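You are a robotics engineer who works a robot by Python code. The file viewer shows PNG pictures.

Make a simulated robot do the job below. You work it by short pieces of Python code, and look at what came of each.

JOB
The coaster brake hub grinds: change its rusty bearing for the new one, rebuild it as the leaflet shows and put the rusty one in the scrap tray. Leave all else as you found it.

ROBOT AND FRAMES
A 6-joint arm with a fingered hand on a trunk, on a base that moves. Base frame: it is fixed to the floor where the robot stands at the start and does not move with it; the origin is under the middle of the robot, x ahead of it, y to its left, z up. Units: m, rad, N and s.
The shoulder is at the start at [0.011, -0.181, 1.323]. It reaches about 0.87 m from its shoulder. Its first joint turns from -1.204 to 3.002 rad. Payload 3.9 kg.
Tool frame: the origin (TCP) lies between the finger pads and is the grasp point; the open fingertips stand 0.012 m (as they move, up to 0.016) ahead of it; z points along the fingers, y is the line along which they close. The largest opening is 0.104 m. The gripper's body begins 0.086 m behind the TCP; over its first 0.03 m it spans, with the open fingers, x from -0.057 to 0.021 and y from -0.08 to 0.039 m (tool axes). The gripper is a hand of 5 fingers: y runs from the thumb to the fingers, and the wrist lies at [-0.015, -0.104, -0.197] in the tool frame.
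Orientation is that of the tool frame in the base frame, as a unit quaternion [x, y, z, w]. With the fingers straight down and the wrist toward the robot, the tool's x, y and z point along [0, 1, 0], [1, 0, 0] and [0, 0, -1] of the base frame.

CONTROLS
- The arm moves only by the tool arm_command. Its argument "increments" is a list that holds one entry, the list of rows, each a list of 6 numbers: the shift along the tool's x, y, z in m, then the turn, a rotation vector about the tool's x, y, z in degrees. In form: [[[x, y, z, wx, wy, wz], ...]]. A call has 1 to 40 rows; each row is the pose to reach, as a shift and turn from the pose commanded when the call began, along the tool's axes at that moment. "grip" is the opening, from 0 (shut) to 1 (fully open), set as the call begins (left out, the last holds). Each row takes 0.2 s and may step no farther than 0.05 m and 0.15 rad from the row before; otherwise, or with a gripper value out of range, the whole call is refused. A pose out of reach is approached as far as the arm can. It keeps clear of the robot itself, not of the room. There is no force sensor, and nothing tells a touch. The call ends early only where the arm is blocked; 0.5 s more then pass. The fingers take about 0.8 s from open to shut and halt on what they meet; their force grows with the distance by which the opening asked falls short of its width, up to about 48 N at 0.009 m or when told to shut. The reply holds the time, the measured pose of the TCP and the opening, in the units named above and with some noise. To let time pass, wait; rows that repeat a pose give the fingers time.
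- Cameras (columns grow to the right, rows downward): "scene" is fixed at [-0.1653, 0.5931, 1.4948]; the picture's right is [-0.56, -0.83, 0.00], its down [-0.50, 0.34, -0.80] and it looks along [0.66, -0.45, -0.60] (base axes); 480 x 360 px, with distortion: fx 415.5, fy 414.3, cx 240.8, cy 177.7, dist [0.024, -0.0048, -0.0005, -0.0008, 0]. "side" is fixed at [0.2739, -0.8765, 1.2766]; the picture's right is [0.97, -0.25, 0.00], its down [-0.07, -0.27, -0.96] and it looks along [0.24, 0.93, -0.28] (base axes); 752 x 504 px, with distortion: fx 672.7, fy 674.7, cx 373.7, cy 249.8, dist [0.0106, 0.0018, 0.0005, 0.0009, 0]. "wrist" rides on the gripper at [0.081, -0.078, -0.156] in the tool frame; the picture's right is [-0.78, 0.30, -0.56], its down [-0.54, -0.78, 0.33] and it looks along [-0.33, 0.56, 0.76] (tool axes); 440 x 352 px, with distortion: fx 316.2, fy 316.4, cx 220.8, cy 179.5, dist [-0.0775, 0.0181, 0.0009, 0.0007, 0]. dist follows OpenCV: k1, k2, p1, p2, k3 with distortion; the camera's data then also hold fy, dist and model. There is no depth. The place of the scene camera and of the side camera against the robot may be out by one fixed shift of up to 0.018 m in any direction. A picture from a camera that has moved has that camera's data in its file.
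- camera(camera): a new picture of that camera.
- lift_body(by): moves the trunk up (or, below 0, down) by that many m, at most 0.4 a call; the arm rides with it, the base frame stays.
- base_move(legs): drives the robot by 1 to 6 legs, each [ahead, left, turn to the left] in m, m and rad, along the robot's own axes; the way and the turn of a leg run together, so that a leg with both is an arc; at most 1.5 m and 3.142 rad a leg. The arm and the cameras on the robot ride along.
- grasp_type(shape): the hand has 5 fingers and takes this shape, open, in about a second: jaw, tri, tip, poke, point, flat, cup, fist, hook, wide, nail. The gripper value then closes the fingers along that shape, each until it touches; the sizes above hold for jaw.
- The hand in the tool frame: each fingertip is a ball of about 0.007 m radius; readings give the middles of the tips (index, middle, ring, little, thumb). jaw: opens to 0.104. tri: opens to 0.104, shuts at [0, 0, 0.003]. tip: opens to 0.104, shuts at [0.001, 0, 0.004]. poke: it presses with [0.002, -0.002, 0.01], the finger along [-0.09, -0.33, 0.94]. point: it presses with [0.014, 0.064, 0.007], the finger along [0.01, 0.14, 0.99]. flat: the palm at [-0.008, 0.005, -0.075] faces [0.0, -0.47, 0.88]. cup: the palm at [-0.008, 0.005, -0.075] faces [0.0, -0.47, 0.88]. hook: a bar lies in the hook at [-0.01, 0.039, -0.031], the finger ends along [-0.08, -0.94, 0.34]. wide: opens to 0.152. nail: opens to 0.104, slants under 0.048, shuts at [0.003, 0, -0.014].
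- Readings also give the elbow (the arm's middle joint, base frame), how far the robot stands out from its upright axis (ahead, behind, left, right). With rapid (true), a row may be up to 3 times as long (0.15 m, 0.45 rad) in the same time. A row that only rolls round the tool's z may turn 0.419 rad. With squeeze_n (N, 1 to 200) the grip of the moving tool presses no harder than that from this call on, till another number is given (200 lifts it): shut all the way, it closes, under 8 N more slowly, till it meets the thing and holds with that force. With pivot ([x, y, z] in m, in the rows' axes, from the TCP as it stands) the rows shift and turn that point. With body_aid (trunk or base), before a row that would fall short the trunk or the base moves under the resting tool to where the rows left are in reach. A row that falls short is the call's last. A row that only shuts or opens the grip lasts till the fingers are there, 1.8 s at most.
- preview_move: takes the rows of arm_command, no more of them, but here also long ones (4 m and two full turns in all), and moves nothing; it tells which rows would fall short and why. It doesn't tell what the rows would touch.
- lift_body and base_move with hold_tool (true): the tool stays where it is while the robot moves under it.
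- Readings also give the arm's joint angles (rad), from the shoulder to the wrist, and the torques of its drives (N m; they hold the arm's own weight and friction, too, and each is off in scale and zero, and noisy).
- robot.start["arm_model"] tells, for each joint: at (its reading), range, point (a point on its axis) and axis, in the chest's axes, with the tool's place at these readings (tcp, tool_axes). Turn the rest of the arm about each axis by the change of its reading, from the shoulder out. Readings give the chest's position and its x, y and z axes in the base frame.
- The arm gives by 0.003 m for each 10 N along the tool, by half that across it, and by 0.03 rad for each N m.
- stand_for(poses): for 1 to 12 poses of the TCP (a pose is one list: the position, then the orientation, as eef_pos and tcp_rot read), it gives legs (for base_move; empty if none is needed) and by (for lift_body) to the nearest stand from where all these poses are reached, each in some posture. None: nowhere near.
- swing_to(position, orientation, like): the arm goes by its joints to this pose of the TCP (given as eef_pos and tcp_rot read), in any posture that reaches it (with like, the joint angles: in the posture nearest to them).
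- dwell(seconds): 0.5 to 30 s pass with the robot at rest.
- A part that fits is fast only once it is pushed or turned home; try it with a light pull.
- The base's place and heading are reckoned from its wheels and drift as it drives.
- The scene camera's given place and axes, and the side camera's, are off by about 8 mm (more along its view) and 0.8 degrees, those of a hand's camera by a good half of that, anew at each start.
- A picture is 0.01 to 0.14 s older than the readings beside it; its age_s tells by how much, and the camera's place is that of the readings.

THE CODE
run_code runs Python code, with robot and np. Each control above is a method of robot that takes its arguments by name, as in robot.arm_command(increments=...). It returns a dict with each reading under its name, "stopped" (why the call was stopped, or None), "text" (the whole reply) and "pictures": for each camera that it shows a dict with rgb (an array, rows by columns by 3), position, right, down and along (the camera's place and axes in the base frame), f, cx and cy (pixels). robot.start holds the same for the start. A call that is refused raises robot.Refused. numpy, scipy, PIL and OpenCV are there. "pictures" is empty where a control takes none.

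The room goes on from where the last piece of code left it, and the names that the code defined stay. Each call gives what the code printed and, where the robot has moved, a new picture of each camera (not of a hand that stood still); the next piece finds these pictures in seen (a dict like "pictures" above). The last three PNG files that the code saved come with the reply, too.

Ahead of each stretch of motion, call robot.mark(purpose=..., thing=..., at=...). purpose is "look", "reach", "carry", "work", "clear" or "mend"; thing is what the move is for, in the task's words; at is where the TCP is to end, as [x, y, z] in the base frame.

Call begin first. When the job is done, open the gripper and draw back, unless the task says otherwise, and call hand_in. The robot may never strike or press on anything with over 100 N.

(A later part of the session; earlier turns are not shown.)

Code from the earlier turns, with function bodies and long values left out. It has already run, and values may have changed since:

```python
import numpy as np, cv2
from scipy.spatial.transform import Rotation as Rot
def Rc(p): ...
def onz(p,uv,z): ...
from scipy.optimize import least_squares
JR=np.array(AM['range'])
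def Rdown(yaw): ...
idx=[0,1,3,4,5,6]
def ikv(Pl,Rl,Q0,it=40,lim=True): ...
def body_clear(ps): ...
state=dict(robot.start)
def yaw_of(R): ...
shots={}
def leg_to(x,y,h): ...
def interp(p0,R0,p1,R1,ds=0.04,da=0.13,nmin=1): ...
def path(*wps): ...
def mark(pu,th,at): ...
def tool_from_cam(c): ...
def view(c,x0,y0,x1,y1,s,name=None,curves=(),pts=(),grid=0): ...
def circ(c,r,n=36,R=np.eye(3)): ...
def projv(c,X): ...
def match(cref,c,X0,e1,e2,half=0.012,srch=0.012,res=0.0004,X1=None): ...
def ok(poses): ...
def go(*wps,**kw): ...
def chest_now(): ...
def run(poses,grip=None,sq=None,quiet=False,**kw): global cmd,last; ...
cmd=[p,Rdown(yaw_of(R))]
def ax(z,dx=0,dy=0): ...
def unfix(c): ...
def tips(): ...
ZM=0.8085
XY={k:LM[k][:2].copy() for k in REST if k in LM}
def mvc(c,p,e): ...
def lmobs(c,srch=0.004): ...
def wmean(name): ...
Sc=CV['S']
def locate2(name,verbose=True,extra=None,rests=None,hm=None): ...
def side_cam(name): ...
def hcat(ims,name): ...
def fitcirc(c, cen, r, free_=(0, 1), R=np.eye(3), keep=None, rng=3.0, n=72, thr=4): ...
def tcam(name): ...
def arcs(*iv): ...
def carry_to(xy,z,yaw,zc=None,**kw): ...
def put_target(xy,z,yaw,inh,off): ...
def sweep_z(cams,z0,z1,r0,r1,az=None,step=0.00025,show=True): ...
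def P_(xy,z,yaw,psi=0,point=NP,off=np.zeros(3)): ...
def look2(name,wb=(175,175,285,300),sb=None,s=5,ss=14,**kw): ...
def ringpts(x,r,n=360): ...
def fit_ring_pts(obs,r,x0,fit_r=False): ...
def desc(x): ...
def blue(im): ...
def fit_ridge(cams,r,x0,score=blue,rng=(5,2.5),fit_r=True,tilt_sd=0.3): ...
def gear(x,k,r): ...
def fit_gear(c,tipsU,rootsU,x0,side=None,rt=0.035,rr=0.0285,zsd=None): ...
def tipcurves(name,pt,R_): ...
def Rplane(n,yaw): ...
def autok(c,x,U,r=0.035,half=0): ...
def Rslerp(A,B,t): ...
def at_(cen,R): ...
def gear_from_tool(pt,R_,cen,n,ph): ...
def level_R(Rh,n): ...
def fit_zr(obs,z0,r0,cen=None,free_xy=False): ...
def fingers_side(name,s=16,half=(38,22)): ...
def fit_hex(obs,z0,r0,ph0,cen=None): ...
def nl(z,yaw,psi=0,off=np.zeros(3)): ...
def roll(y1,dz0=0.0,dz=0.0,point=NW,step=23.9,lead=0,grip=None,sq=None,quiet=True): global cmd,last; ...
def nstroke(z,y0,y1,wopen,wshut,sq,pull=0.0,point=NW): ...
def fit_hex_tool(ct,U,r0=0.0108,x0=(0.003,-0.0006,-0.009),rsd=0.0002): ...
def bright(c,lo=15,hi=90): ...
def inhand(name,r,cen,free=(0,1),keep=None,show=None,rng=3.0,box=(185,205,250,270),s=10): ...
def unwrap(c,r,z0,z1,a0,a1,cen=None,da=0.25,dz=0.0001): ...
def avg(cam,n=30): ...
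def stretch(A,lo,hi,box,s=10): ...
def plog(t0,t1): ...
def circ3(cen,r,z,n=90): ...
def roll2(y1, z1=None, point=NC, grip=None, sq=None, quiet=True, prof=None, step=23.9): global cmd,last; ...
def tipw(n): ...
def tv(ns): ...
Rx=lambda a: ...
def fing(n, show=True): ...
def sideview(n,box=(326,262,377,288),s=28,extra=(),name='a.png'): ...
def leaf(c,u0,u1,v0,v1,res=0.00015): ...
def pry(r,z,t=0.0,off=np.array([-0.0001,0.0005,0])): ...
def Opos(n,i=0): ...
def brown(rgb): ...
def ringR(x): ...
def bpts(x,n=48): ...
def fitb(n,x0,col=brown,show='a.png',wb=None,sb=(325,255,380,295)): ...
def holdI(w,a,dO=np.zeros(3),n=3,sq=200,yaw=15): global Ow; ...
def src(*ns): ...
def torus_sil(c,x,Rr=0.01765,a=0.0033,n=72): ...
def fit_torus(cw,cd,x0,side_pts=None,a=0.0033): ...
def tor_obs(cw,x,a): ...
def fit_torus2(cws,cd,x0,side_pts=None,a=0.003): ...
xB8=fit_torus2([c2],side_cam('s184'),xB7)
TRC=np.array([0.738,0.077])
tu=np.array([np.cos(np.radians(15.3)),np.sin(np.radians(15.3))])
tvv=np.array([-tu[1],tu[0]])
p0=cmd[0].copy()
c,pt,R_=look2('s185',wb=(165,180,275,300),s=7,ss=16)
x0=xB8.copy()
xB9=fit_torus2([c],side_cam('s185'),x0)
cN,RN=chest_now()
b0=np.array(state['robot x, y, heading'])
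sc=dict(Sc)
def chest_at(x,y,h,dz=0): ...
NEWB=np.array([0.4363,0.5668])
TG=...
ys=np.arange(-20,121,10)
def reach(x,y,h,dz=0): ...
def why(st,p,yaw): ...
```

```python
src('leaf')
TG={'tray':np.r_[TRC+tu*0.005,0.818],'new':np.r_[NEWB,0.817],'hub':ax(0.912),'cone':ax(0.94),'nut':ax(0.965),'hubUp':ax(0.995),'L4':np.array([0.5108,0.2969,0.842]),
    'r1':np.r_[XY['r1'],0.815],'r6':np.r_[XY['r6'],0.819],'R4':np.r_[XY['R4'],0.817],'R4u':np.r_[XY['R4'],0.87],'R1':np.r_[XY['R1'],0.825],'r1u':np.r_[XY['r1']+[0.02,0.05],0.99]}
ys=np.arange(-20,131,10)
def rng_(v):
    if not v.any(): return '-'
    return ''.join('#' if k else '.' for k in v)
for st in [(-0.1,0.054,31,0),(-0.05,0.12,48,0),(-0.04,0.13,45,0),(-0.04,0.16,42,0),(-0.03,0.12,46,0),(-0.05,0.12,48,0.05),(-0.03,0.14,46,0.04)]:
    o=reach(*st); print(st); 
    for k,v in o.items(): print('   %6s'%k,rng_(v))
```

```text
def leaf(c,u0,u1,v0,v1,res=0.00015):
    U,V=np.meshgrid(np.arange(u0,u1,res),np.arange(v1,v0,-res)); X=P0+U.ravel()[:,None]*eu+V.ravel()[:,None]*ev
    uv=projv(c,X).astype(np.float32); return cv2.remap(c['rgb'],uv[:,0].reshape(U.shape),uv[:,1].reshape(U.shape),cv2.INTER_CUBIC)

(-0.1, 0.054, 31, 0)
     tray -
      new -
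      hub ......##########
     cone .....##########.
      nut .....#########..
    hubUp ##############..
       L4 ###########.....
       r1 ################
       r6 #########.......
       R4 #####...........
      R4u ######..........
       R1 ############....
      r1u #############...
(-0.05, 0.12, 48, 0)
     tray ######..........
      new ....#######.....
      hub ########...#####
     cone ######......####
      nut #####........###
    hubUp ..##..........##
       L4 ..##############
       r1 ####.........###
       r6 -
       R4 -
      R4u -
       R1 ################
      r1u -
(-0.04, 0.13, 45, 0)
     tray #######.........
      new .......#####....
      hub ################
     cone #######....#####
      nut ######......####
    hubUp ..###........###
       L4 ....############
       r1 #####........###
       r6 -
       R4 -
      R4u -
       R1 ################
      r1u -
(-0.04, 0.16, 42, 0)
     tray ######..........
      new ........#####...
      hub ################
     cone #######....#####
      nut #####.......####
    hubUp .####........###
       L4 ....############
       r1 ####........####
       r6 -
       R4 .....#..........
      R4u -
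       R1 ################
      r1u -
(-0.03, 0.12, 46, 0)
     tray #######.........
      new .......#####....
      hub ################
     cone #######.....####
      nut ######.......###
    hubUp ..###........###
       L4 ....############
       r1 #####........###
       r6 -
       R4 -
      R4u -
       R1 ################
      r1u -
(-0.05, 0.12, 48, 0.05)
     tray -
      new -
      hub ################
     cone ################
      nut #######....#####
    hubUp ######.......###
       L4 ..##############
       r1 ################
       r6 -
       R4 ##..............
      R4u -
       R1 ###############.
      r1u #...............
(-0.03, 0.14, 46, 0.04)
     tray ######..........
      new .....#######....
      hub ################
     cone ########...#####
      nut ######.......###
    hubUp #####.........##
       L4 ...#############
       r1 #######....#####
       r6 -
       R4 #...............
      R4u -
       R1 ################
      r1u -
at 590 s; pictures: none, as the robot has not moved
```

```python
TW=[np.eye(3),np.zeros(3)]   # world = TW[0]@odom + TW[1]
def camW(p):
    p=dict(p); p['position']=TW[0]@np.array(p['position'])+TW[1]
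    for k in ('right','down','along'): p[k]=TW[0]@np.array(p[k])
    return p
def upd(r):
    global state,raw_state
    raw_state=r; r=dict(r)
    r['eef_pos']=list(TW[0]@np.array(r['eef_pos'])+TW[1]); r['tcp_rot']=list(Rot.from_matrix(TW[0]@Rot.from_quat(r['tcp_rot']).as_matrix()).as_quat())
    r['chest position']=list(TW[0]@np.array(r['chest position'])+TW[1]); r['chest axes']=(np.array(r['chest axes'])@TW[0].T).tolist()
    x,y,h=r['robot x, y, heading']; q=TW[0]@np.array([x,y,0])+TW[1]; r['robot x, y, heading']=[q[0],q[1],h+np.arctan2(TW[0][1,0],TW[0][0,0])]
    state=r; return r
raw_state=state
def meas(): return tool_from_cam(camW(robot.camera(camera='wrist')['pictures']['wrist']))
def snap(name,cams=('wrist','side','scene'),n=4):
    d={}
    for c in cams:
        ims=[];pos=[];Rs=[]
        for i in range(n+1):
            p=robot.camera(camera=c)['pictures'][c]
            if c=='wrist': p=camW(p)
            if i or c!=cams[0]: ims.append(p['rgb'].astype(np.float32)); pos.append(p['position']); Rs.append(Rc(p))
        p=dict(p); m=np.mean(ims,0); p['rgb']=np.clip(m+.5,0,255).astype(np.uint8)
        p['position']=np.mean(pos,0); p['pos_sd']=np.std(pos,0); M=Rot.from_matrix(np.array(Rs)).mean().as_matrix(); p['right'],p['down'],p['along']=M
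        d[c]=p
    d['state']={k:v for k,v in state.items() if k not in('pictures','text')}; d['cmd']=[cmd[0].copy(),cmd[1].copy()]
    shots[name]=d; return d
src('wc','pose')
S1=(-0.100,0.0537,31.0); S2=(-0.05,0.12,48)
# check: hold pose during the drive, tray, and the way on to the new bearing
Ph=np.array([0.675,0.085,0.955]); Yh=-5
for f in np.linspace(0,1,5):
    st=tuple(np.array(S1)*(1-f)+np.array(S2)*f)+(0,); print(np.round(st,3),why(st,Ph,Yh))
cN2,RN2=chest_at(*S2)
def trace2(seq,cp,Rb,q0):
    q=np.array(q0,float); out=[]
    for p,R in seq:
        Q,en,sv,ps=ikv(((p-cp)@Rb)[None],(Rb.T@R)[None],q[None],it=10); q=Q[0]
        out.append((round(en[0],4),round(sv[0],3),round(body_clear(ps)[0],3),q.round(2)))
    return out
def seq_(wps):
    out=[]; p0,R0=np.array(wps[0][0]),Rdown(wps[0][1])
    for p,y in wps[1:]:
        p=np.array(p); out+=interp(p0,R0,p,Rdown(y)); p0,R0=p,Rdown(y)
    return out
sq_=seq_([(Ph,Yh),([0.735,0.075,0.87],-12),([0.735,0.075,0.818],-12),([0.735,0.075,0.88],-12),([0.62,0.12,0.99],0),([0.55,0.24,0.985],15),([0.47,0.40,0.92],30),([0.4363,0.5668,0.86],40),([0.4363,0.5668,0.817],40)])
for (p,R),o in zip(sq_,trace2(sq_,cN2,RN2,why(S2+(0,),Ph,Yh)[0])): print(p.round(3),round(yaw_of(R)),o)
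```

```text
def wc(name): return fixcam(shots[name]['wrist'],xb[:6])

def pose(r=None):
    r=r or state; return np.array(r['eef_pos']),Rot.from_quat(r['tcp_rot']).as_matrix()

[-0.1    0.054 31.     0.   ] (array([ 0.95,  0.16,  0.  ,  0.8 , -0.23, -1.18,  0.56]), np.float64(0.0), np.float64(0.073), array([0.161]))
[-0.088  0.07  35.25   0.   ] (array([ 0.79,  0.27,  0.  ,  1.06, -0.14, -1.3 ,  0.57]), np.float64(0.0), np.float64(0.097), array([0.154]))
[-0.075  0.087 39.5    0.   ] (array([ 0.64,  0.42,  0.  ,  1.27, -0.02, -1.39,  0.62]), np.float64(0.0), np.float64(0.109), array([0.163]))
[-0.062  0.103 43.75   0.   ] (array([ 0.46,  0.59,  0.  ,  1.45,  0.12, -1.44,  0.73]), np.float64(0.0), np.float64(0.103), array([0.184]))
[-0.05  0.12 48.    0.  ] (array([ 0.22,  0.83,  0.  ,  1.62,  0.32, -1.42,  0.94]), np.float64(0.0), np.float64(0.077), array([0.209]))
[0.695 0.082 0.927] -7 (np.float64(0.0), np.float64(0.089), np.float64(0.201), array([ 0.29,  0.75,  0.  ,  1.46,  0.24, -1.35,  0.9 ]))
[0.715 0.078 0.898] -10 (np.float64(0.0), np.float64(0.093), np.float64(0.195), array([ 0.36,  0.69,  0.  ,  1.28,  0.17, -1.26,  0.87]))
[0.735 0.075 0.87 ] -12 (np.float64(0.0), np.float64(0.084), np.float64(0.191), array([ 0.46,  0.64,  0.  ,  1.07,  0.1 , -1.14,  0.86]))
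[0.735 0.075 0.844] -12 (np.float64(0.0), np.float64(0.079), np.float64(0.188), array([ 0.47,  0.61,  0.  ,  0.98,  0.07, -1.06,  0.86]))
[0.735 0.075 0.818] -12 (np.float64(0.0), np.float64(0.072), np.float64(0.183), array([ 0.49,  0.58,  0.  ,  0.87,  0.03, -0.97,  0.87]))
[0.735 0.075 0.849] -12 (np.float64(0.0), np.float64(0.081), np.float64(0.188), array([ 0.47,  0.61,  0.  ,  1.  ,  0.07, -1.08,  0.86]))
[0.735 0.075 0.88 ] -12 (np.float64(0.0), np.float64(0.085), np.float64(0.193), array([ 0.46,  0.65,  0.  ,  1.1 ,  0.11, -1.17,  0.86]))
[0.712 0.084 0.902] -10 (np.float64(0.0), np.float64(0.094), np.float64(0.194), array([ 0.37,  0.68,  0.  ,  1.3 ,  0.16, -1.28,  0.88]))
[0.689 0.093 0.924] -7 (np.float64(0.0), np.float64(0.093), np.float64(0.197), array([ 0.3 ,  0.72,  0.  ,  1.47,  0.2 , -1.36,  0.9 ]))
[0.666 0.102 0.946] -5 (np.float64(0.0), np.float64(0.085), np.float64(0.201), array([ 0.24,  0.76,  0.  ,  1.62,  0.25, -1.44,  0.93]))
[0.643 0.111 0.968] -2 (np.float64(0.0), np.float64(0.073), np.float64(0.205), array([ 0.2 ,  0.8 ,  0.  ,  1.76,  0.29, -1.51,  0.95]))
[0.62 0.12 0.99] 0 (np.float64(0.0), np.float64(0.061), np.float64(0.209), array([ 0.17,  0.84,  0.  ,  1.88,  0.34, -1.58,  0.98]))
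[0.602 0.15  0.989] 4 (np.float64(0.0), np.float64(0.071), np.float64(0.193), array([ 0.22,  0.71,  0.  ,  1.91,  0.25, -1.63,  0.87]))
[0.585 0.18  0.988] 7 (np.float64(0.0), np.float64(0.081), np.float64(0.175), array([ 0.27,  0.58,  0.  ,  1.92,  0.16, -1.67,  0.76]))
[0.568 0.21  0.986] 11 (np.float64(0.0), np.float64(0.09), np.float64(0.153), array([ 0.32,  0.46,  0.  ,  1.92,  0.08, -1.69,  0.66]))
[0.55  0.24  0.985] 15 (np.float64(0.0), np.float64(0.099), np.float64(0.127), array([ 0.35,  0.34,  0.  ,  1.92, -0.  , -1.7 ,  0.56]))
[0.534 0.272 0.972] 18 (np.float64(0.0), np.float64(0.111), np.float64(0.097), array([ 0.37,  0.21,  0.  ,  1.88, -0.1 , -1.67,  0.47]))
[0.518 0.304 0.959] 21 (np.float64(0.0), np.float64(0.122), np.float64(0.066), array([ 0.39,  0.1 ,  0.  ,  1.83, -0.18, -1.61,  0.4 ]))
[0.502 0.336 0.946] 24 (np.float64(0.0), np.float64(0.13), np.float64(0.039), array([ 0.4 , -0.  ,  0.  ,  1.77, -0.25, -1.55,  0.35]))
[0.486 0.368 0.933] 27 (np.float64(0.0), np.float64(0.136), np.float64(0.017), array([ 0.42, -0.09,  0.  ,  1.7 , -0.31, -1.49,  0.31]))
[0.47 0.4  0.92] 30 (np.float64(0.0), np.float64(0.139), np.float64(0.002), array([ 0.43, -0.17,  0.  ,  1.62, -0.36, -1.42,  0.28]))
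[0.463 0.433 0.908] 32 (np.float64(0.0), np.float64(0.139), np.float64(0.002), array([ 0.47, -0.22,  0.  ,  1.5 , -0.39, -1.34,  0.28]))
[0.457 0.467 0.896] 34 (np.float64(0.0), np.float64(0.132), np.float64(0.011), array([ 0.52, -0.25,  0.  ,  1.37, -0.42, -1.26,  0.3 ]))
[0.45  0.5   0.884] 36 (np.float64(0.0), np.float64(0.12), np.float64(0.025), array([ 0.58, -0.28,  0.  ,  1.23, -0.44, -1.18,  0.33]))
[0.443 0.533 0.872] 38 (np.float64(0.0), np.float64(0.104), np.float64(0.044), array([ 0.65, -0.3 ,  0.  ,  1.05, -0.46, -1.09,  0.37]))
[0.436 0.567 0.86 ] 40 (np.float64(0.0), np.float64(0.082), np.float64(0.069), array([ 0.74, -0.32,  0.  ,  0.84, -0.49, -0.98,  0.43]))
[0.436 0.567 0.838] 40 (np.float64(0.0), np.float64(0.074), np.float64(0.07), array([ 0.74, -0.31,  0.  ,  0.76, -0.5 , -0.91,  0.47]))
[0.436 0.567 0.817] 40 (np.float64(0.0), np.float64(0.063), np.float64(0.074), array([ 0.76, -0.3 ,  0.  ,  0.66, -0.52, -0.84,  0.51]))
at 590 s; pictures: none, as the robot has not moved
```

```python
S2=(-0.055,0.125,50)
mark('carry','rusty bearing',[0.737,0.070,0.818])
go((np.array([0.56,0.125,0.982]),4,0.025),(Ph,Yh,0.03))
d=snap('s186',('wrist','side'),n=3); c,pt,R_=locate2('s186')
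lg=leg_to(*S2); print(lg)
r=upd(robot.base_move(legs=[lg],hold_tool=True)); print(r['stopped'],r['time_s'],r['robot x, y, heading'],r['eef_pos'],r['gripper_width'],r['joint angles'])
p,R=meas(); print(p-cmd[0],np.degrees(Rot.from_matrix(R@cmd[1].T).as_rotvec()))
d=snap('s187',n=4)
```

```text
t592.1 [0.6758 0.0859 0.9546] yaw -4.5 err [ 0.8  0.9 -0.4] [-0.1   0.    0.52] w33.9 I [  1.7  24.3 -12.7] T [  2.6 -25.6 -14.6] 
s186 true [0.6757 0.087  0.9541] yaw -4.48 -cmd [ 0.7  2.  -0.9] sd [0.26 0.34 0.51] 1 0
[0.0808935209269275, 0.02510880490239674, 0.33166462599716473]
None 595.5 [np.float64(-0.0539), np.float64(0.1295), np.float64(0.86)] [np.float64(0.6736), np.float64(0.0782), np.float64(0.9533)] 0.0341 [0.122, 0.941, 0.0, 1.662, 0.396, -1.395, 1.037]
[-0.0006 -0.0084 -0.0017] [ 0.0099  0.0689 -0.632 ]
at 595 s; pictures: scene, wrist, side
```

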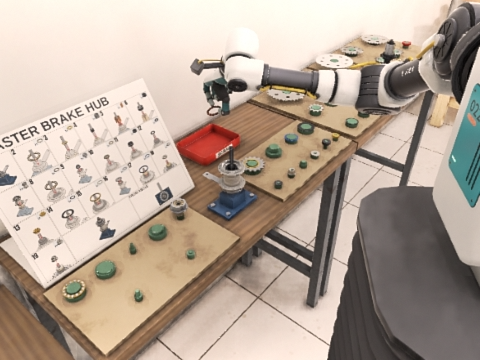

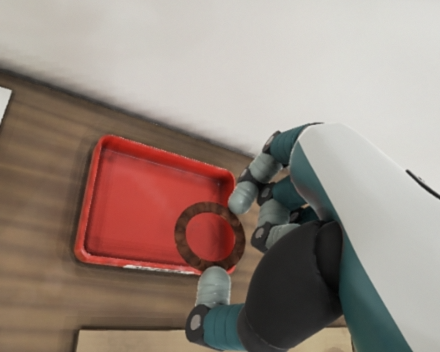

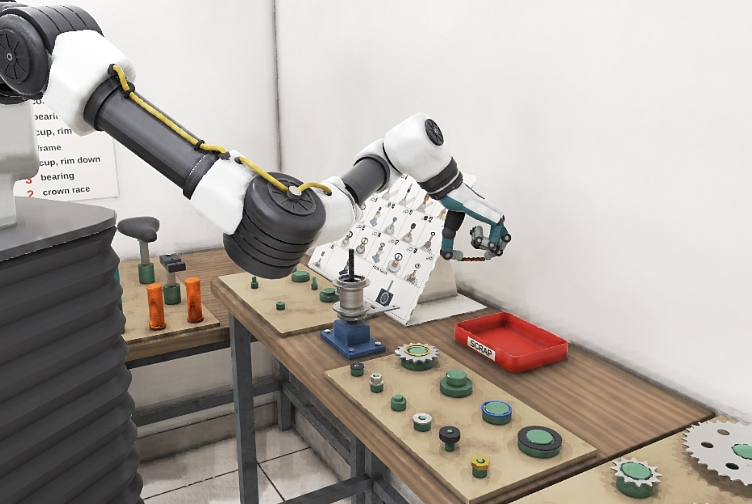

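```python
c6=c; c7,p7=wmean('s187')
hcat([view(c6,0,60,300,352,3,grid=20),view(c7,0,60,300,352,3,grid=20)],'a.png')
pts_=[((105,140),0.828),((232,176),0.828),((80,258),0.828),((80,334),0.809),((12,92),0.808),((150,268),0.825)]
X=[];U=[]
for uv,z in pts_:
    X1=onz(c7,uv,z)
    u,sc_=match(c6,c7,X1,np.array([1.,0,0]),np.array([0,1.,0]),0.012,0.015,0.0005)
    print(uv,X1.round(3),None if u is None else (u-uv).round(1),round(sc_,2))
    if u is not None and sc_>0.85: X.append(X1);U.append(u)
X=np.array(X);U=np.array(U)
def f(e): return np.r_[((projv(mvc(c7,p7,e),X)-U)/0.3).ravel(),e[2]/0.0005,e[3:5]/0.0015,e[5]/0.02]
so=least_squares(f,np.zeros(6),x_scale=0.001); print((so.x[:3]*1e3).round(1),np.degrees(so.x[3:]).round(2),so.fun.round(1))
```

```text
(105, 140) [0.772 0.153 0.828] [8.  4.7] 0.97
(232, 176) [0.812 0.009 0.828] [6.2 7.6] 0.97
(80, 258) [0.663 0.128 0.828] [8.8 3.9] 0.96
(80, 334) [0.61  0.1   0.809] [7.5 4.3] 0.94
(12, 92) [0.781 0.247 0.808] [9.6 4.8] 1.0
(150, 268) [0.678 0.067 0.825] [12.4  4.4] 0.95
[ 1.1  8.5 -1.3] [-0.04 -0.18  0.66] [  3.6   1.2   1.3  -7.7   2.1   2.7   3.9   0.8   2.9  -0.2 -14.6   1.7  -2.6  -0.4  -2.1   0.6]
at 595 s; pictures: a.png
```

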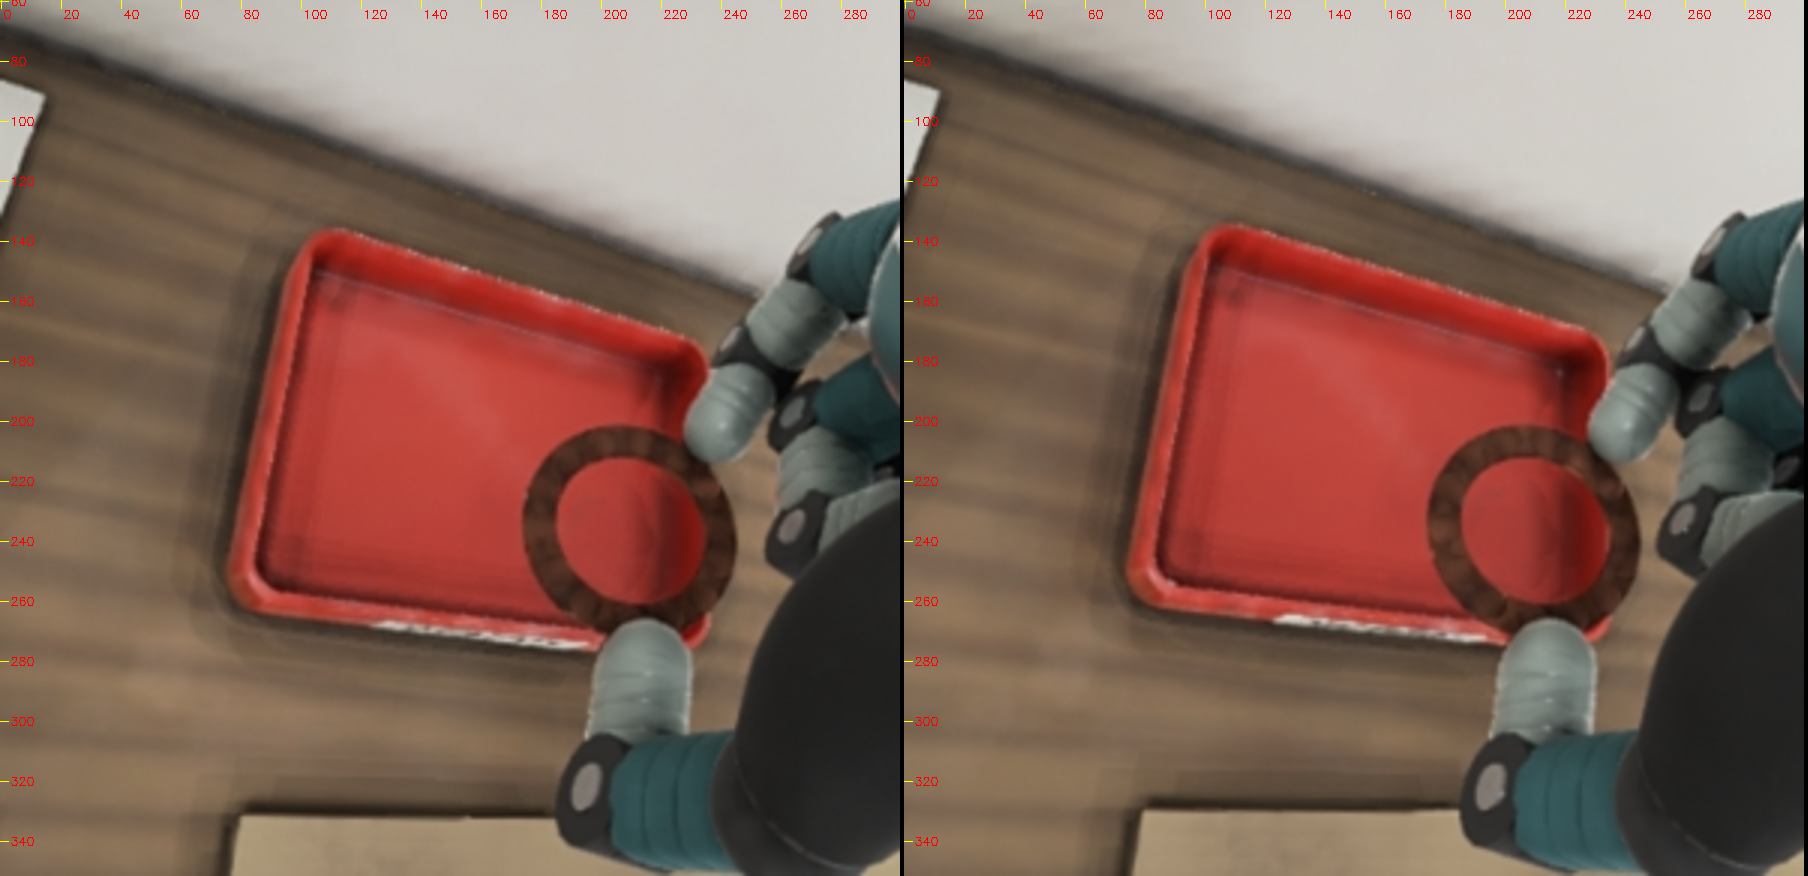

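```python
so=least_squares(f,so.x,x_scale=0.001,loss='cauchy'); e=so.x; print((e[:3]*1e3).round(1),np.degrees(e[3:]).round(2))
def applyTW(p,e):
    # world correction: shift e[:2] and turn e[5] about the point p
    global TW,cmd
    Rz=Rot.from_euler('z',e[5]).as_matrix(); t=np.r_[p[:2],0]-Rz@np.r_[p[:2],0]+np.r_[e[:2],0]
    TW=[Rz@TW[0],Rz@TW[1]+t]; upd(raw_state); return Rz,t
applyTW(p7,e)
ms=[meas() for i in range(8)]; pm=np.mean([m[0] for m in ms],0); Rm=Rot.from_matrix(np.array([m[1] for m in ms])).mean().as_matrix()
print(pm,yaw_of(Rm),state['eef_pos'],cmd[0],yaw_of(cmd[1]),state['robot x, y, heading'])
cmd=[np.r_[(pm[:2]*2+np.array(state['eef_pos'][:2]))/3,cmd[0][2]],Rdown(yaw_of(Rm))]
pT=np.r_[TRC+tu*0.003-tvv*0.004,0.818]
go((pT+[-0.008,0,0.06],-14,0.03),(pT+[0,0,0.022],-16,0.02))
d=snap('s188',('wrist','side'),n=3); c,p_=wmean('s188')
tr=np.array([np.r_[TRC+tu*a+tvv*b,0.8315] for a in np.linspace(-0.059,0.059,20) for b in (-0.079,0.079)]+[np.r_[TRC+tu*a+tvv*b,0.8315] for b in np.linspace(-0.079,0.079,20) for a in (-0.059,0.059)])
hcat([view(c,0,60,340,352,2,curves=[(tr,(0,255,0))]),view(side_cam('s188'),445,280,580,380,6,curves=[(tr,(0,255,0))])],'a.png')
```

```text
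[ 1.2  7.6 -0.2] [ 0.02 -0.    0.61]
[0.6756 0.0842 0.9533] -5.019781563483519 [np.float64(0.6748024871447024), np.float64(0.08584556413597617), np.float64(0.9533)] [0.675 0.085 0.955] -5.000000000000001 [np.float64(-0.053204088221484425), np.float64(0.1293698817480488), np.float64(0.8706844016358769)]
t597.3 [0.7408 0.0737 0.8384] yaw -16.1 err [-1.1 -0.2 -1.6] [ 0.02  0.27 -0.11] w27.2 I [  2.2  19.4 -13.5] T [  2.  -21.6 -15.3]
at 597 s; pictures: scene, wrist, side, a.png
```

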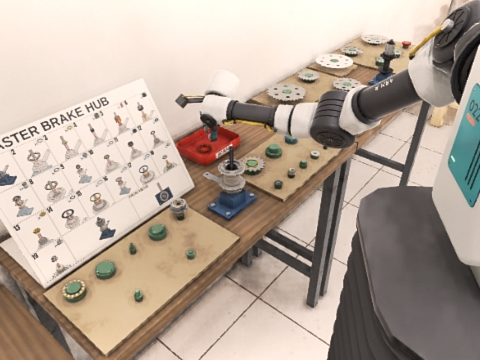

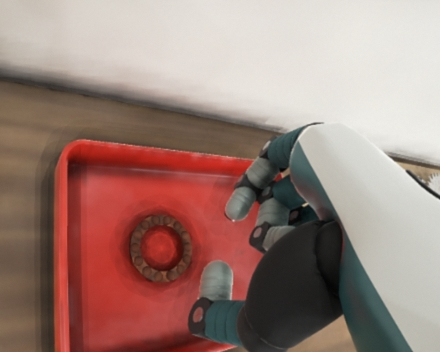

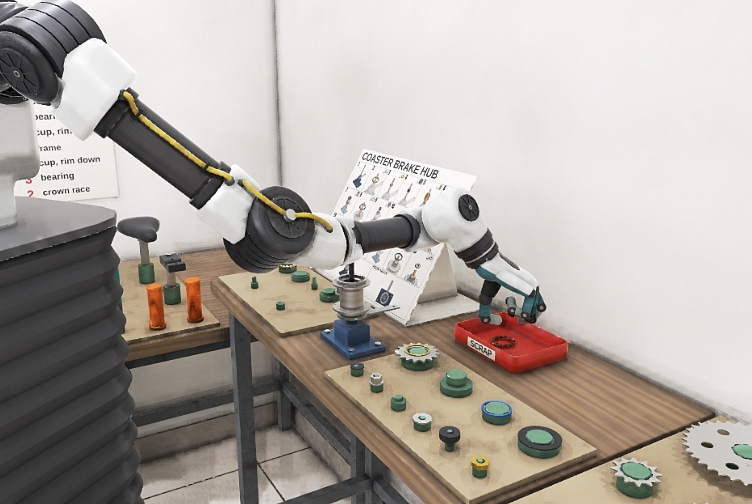

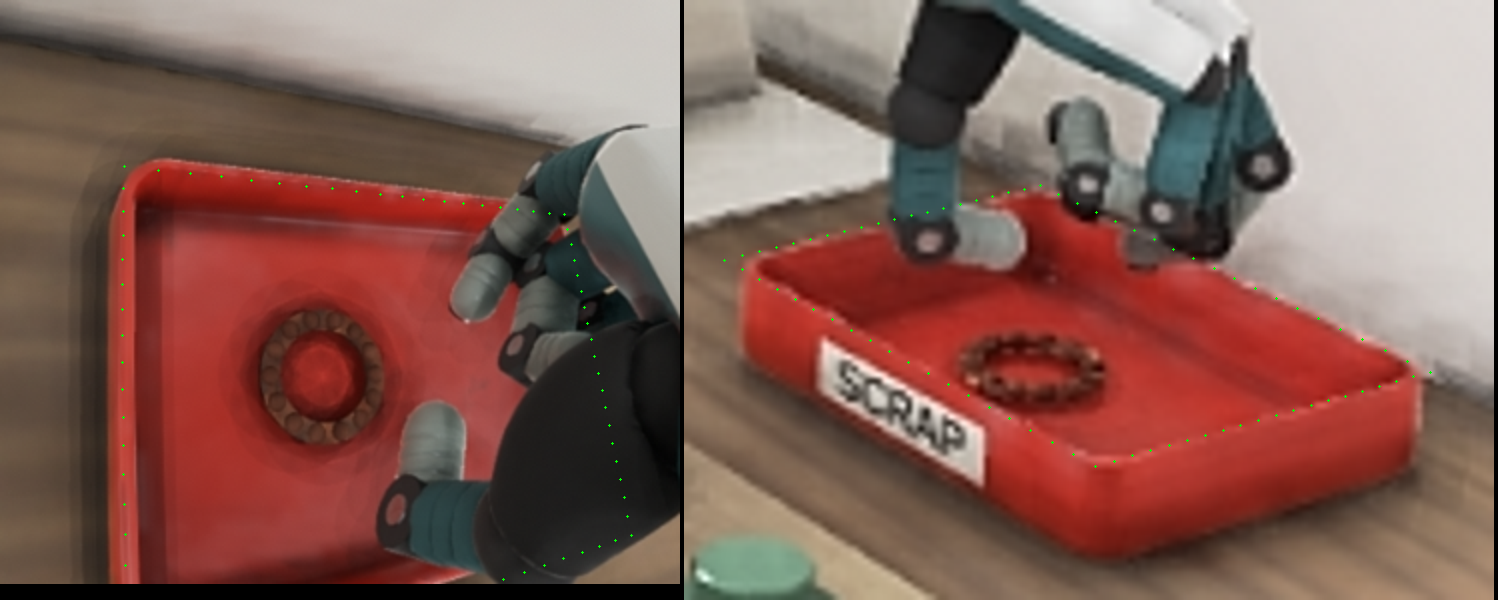

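```python
cN,RN=chest_now(); qn=np.array(state['joint angles']); b0=np.array(state['robot x, y, heading'])
def segd(a,b,P):
    t=np.clip((P-a)@(b-a)/((b-a)@(b-a)),0,1); return np.linalg.norm(a+t*(b-a)-P)
def chk(ps_,every=1):
    q=qn.copy()
    for i,(p,R) in enumerate(ps_):
        Q,en,sv,js=ikv(((p-cN)@RN)[None],(RN.T@R)[None],q[None],it=10); dq=np.abs(Q[0]-q).max(); q=Q[0]; J=cN+js[0]@RN.T
        if i%every==0 or i==len(ps_)-1: print(p.round(3),round(yaw_of(R)),'en %.4f sv %.3f body %.3f dq %.2f axle %.3f'%(en[0],sv[0],body_clear(js)[0],dq,min(segd(J[1],J[2],ax(0.9695)),segd(J[2],J[4],ax(0.9695)),segd(J[4],p,ax(0.9695)))))
RNB=Rdown(45)@Rx(1.6)
print((RNB@np.array([0,0.027,-0.0133]))[2],(RNB@np.array([0,-0.027,-0.015]))[2])
wps=[(cmd[0]+[-0.008,0.002,0.05],-14,0.025),([0.68,0.10,0.965],-6,0.04),([0.615,0.14,0.995],2,0.04),([0.55,0.24,0.995],20,0.045),([0.47,0.42,0.93],44,0.048),([0.44,0.545,0.87],45,0.045),(np.r_[NEWB,0.838],RNB,0.02)]
ps_=path(*wps); chk(ps_); print(len(ps_),ok(ps_))
```

```text
0.012540930284500354 0.015748035971141675
[0.739 0.075 0.857] -15 en 0.0000 sv 0.077 body 0.194 dq 0.05 axle 0.144
[0.737 0.075 0.873] -15 en 0.0000 sv 0.081 body 0.197 dq 0.08 axle 0.154
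[0.734 0.076 0.89 ] -14 en 0.0000 sv 0.083 body 0.200 dq 0.07 axle 0.164
[0.716 0.084 0.915] -11 en 0.0000 sv 0.086 body 0.204 dq 0.18 axle 0.176
[0.698 0.092 0.94 ] -9 en 0.0000 sv 0.082 body 0.208 dq 0.15 axle 0.185
[0.68  0.1   0.965] -6 en 0.0000 sv 0.072 body 0.213 dq 0.14 axle 0.179
[0.658 0.113 0.975] -3 en 0.0000 sv 0.065 body 0.214 dq 0.11 axle 0.161
[0.637 0.127 0.985] -1 en 0.0000 sv 0.059 body 0.214 dq 0.10 axle 0.143
[0.615 0.14  0.995] 2 en 0.0000 sv 0.053 body 0.214 dq 0.09 axle 0.126
[0.593 0.173 0.995] 8 en 0.0000 sv 0.064 body 0.200 dq 0.14 axle 0.105
[0.572 0.207 0.995] 14 en 0.0000 sv 0.074 body 0.182 dq 0.15 axle 0.094
[0.55  0.24  0.995] 20 en 0.0000 sv 0.083 body 0.158 dq 0.15 axle 0.099
[0.534 0.276 0.982] 25 en 0.0000 sv 0.097 body 0.127 dq 0.15 axle 0.116
[0.518 0.312 0.969] 30 en 0.0000 sv 0.111 body 0.097 dq 0.13 axle 0.141
[0.502 0.348 0.956] 34 en 0.0000 sv 0.122 body 0.067 dq 0.11 axle 0.169
[0.486 0.384 0.943] 39 en 0.0000 sv 0.131 body 0.043 dq 0.09 axle 0.199
[0.47 0.42 0.93] 44 en 0.0000 sv 0.138 body 0.026 dq 0.09 axle 0.227
[0.462 0.451 0.915] 44 en 0.0000 sv 0.143 body 0.019 dq 0.12 axle 0.244
[0.455 0.483 0.9  ] 44 en 0.0000 sv 0.138 body 0.021 dq 0.13 axle 0.262
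[0.448 0.514 0.885] 45 en 0.0000 sv 0.125 body 0.029 dq 0.15 axle 0.280
[0.44  0.545 0.87 ] 45 en 0.0000 sv 0.108 body 0.045 dq 0.17 axle 0.298
[0.438 0.556 0.854] 45 en 0.0000 sv 0.096 body 0.054 dq 0.12 axle 0.301
[0.436 0.567 0.838] 45 en 0.0000 sv 0.081 body 0.067 dq 0.14 axle 0.305
23 True
at 597 s; pictures: scene, wrist, side
```

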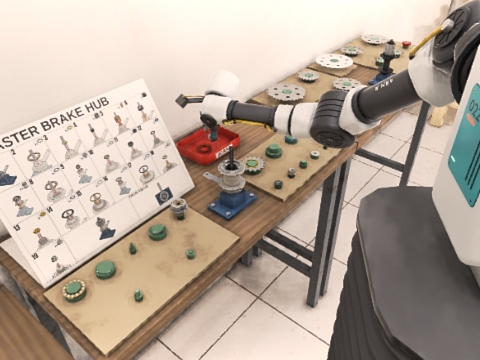

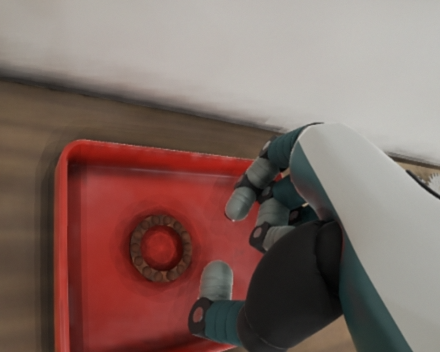

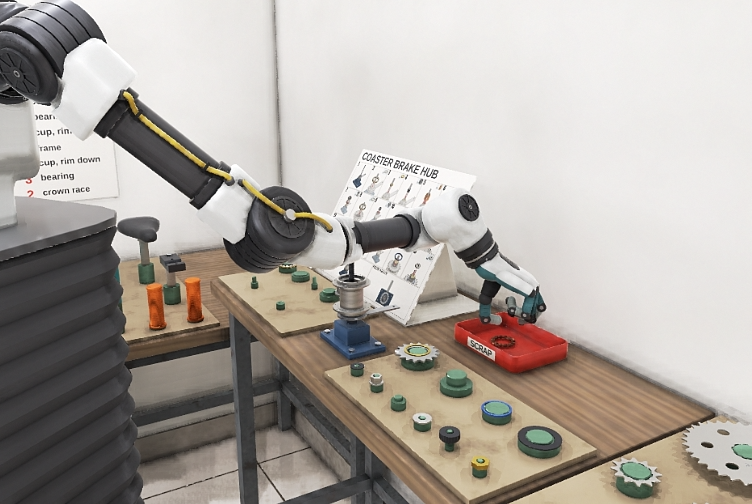

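```python
RNB=Rdown(45)@Rx(-1.8)
wps[-1]=(np.r_[NEWB+[0.0005,-0.003],0.842],RNB,0.02)
mark('reach','new bearing',np.r_[NEWB,0.812])
go(*wps,grip=0.048,sq=200)
d=snap('s189',n=6); c,p_=wmean('s189')
X,U=lmobs(c,0.008); print(len(X), None if not len(X) else (U-projv(c,X)).round(1))
view(c,120,170,290,320,6,'a.png',curves=[(circ(np.r_[NEWB,0.8245],0.0205,48),(255,0,0))],grid=10); tips()
```

```text
would fall short: row 23 (row 23: the arm would meet the robot's body; short by 0.019 m and 0.017 rad; another posture of the arm reaches the last pose; with body_aid the robot looks for a place from which the rows are in reach)
Traceback (most recent call last):
  File "code282", line 5, in <module>
    go(*wps,grip=0.048,sq=200)
    ~~^^^^^^^^^^^^^^^^^^^^^^^^
  File "code29", line 10, in go
    if not ok(ps): raise RuntimeError('out of reach')
                   ^^^^^^^^^^^^^^^^^^^^^^^^^^^^^^^^^^
RuntimeError: out of reach
at 597 s; pictures: scene, wrist, side
```

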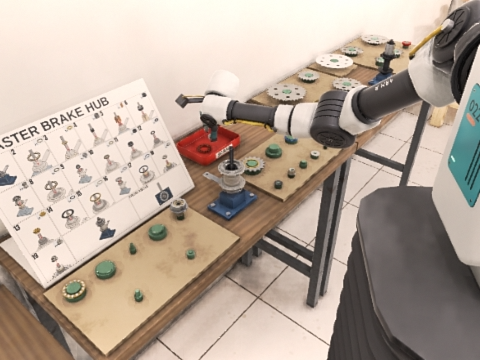

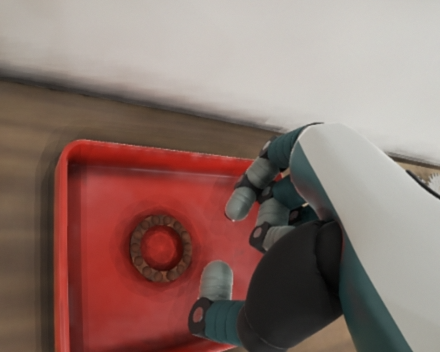

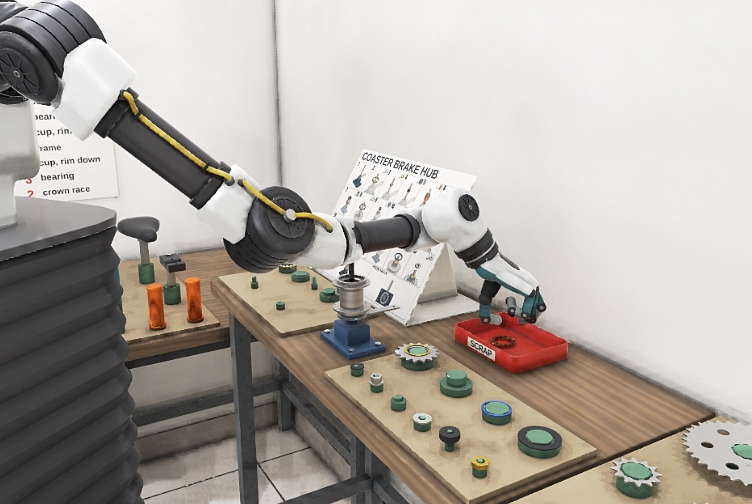

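```python
for yw_ in (50,55,60,65,70,80):
    Rg=Rdown(yw_)@Rx(-1.8)
    w_=wps[:4]+[([0.47,0.42,0.93],yw_-8,0.048),([0.44,0.545,0.87],yw_,0.045),(np.r_[NEWB+[0,0.003],0.842],Rg,0.02),(np.r_[NEWB+[0,0.003],0.809],Rg,0.012),(np.r_[NEWB+[0,0.003],0.86],Rg,0.02)]
    print(yw_,ok(path(*w_)))
```

```text
50 True
55 True
60 True
65 True
70 True
80 True
at 597 s; pictures: scene, wrist, side
```

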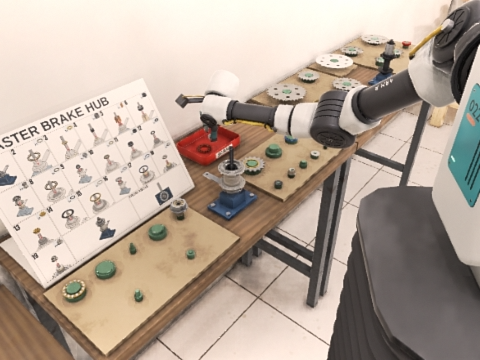

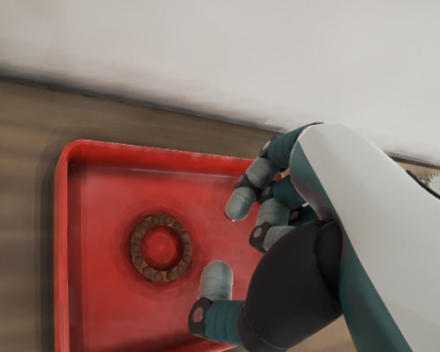

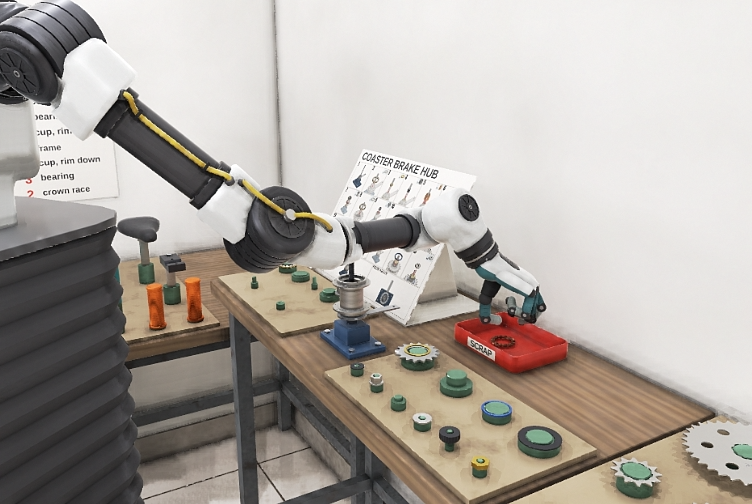

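```python
YN=58; RNB=Rdown(YN)@Rx(-1.8)
w_=wps[:3]+[([0.55,0.24,0.995],22,0.045),([0.47,0.42,0.93],50,0.048),([0.44,0.545,0.87],YN,0.045),(np.r_[NEWB+[0.001,-0.001],0.840],RNB,0.02)]
mark('reach','new bearing',np.r_[NEWB,0.812])
go(*w_,grip=0.048,sq=200)
d=snap('s189',n=6); c,p_=wmean('s189')
X,U=lmobs(c,0.008); print(len(X), None if not len(X) else (U-projv(c,X)).round(1))
view(c,120,170,290,320,6,'a.png',curves=[(circ(np.r_[NEWB,0.8245],0.0205,48),(255,0,0))],grid=10); tips()
```

```text
t602.4 [0.4353 0.5686 0.839 ] yaw 58.2 err [-2.   2.8 -1. ] [-0.07  0.19  0.15] w47.7 I [  0.5  30.5 -13.9] T [  0.7 -32.3 -14.4] 
0 None
tips [[0.5, 30.5, -13.9], [-8.9, -4.6, -47.4], [0.7, -32.3, -14.4]] tau [21.46, -2.54, -0.21, 6.25, -0.71, 1.08, 0.05]
at 602 s; pictures: scene, wrist, side, a.png
```

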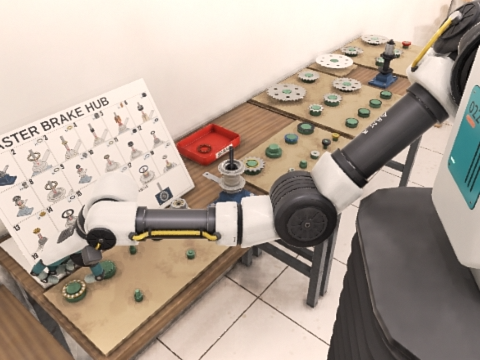

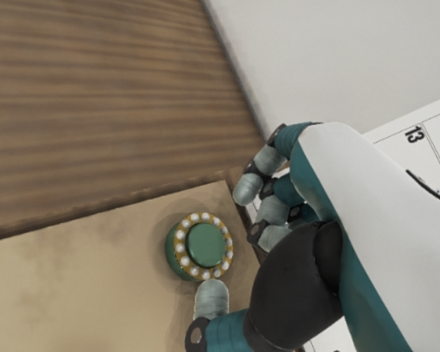

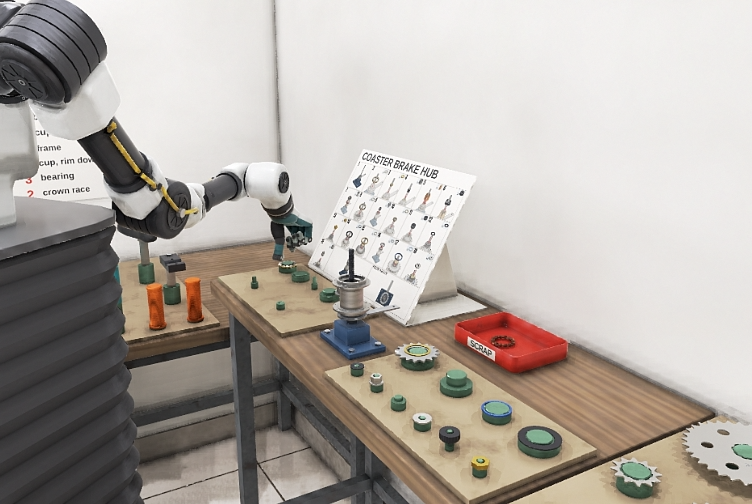

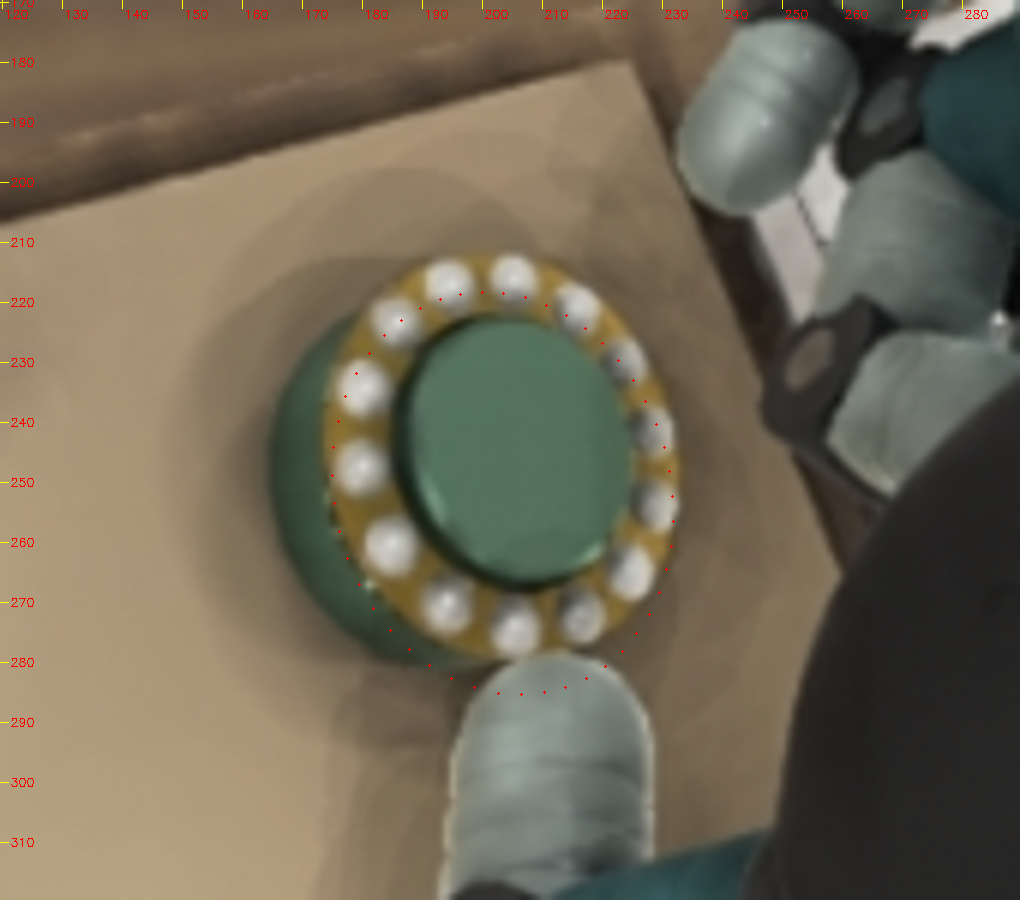

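```python
def ballmap(rgb):
    im=rgb.astype(np.float32); return im[...,2]-0.35*im[...,1]   # blue channel: balls are grey, cage is yellow
def fit_balls(cams,x0,R0=0.01765,n=14,free=(0,1,2,5),Rb=np.eye(3),thr=25,Rfree=False,verbose=True):
    # x: centre(3), tilt(2), phase
    x=np.array(x0,float); Rr=R0
    def mk(x,Rr): a=x[5]+np.arange(n)*2*np.pi/n; return x[:3]+Rr*np.c_[np.cos(a),np.sin(a),0*a]@(Rb@ringR(x)).T
    def disc(c):
        s=4; m=cv2.resize(ballmap(c['rgb']),None,fx=s,fy=s,interpolation=cv2.INTER_CUBIC)
        r=0.0026*c['f']/((x[:3]-c['position'])@c['along'])*s; g=np.mgrid[-int(r*1.5):int(r*1.5)+1,-int(r*1.5):int(r*1.5)+1]; rr=np.hypot(*g)
        k=(rr<r*0.95)/(rr<r*0.95).sum()-((rr>r*1.05)&(rr<r*1.45))/((rr>r*1.05)&(rr<r*1.45)).sum()
        return cv2.filter2D(np.minimum(m,70),-1,k.astype(np.float32)),s,r
    Ms=[disc(c) for c in cams]; fr=list(free)
    for it in range(4):
        obs=[]
        for c,(M,s,r) in zip(cams,Ms):
            U=[];W=[]
            for u in projv(c,mk(x,Rr)):
                q=((u+0.5)*s-0.5).round().astype(int); h=int(r*(1.1 if it==0 else 0.6)); sub=M[q[1]-h:q[1]+h+1,q[0]-h:q[0]+h+1]
                j,i=np.unravel_index(sub.argmax(),sub.shape); U.append((np.array([q[0]-h+i,q[1]-h+j])+0.5)/s-0.5); W.append(float(sub.max()>thr and 0<i<2*h and 0<j<2*h))
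            obs.append((np.array(U),np.array(W)))
        def f(y):
            z=x.copy(); z[fr]=y[:len(fr)]; R_=y[-1] if Rfree else Rr
            return np.concatenate([((projv(c,mk(z,R_))-U)*W[:,None]/0.3).ravel() for c,(U,W) in zip(cams,obs)])
        y0=np.r_[x[fr],Rr] if Rfree else x[fr]
        so=least_squares(f,y0,loss='cauchy',x_scale=np.r_[np.array([1e-3]*3+[.03]*3)[fr],[1e-3]*Rfree]); x[fr]=so.x[:len(fr)]
        if Rfree: Rr=so.x[-1]
    if verbose: print('centre',x[:3].round(4),'tilt',np.degrees(x[3:5]).round(1),'phase %.1f'%np.degrees(x[5]),'R %.2f'%(Rr*1e3),[int(o[1].sum()) for o in obs],'rms %.2f'%(np.sqrt((so.fun**2).sum()/sum(o[1].sum() for o in obs)/2)*0.3))
    return x,mk(x,Rr)
C0=onz(c,(203.3,246.3),0.8235); B0=onz(c,(205,216),0.8235)-C0
xN,Bp=fit_balls([c],np.r_[C0,0,0,np.arctan2(B0[1],B0[0])],thr=12)
xN2,_=fit_balls([c],xN,free=(0,1,2,3,4,5),thr=12)
pt,R_=tool_from_cam(unfix(c)); print('tool',pt,'in tool',(R_.T@(xN[:3]-pt)*1e3).round(1))
cb,xx,Xc,q=fitcirc(c,np.r_[xN[:2],xN[2]],0.0208,(0,1,5),keep=arcs((0,360)) ,rng=2.5); print('cage',cb,0.0208+xx[5],q)
cd=side_cam('s189')
hcat([view(c,155,200,245,290,9,pts=Bp,curves=[(Xc,(255,0,0)),(circ(np.r_[xN[:2],ZM],0.0203,48),(0,0,255))]),view(cd,265,240,320,282,18,curves=[(circ(xN[:3],0.0208,48),(255,0,0)),(circ(np.r_[xN[:2],ZM],0.0203,48),(0,0,255))])],'a.png')
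```

```text
centre [0.4332 0.5695 0.8309] tilt [0. 0.] phase 79.5 R 17.65 [14] rms 0.32
centre [0.434  0.5698 0.8297] tilt [-0.8 -0.7] phase 79.1 R 17.65 [14] rms 0.22
tool [0.4358 0.5684 0.8388] in tool [ 2.7 -0.6  7.8]
cage [0.4332 0.5697 0.8309] 0.019858094655635372 (64.9, 0.55)
at 602 s; pictures: a.png
```

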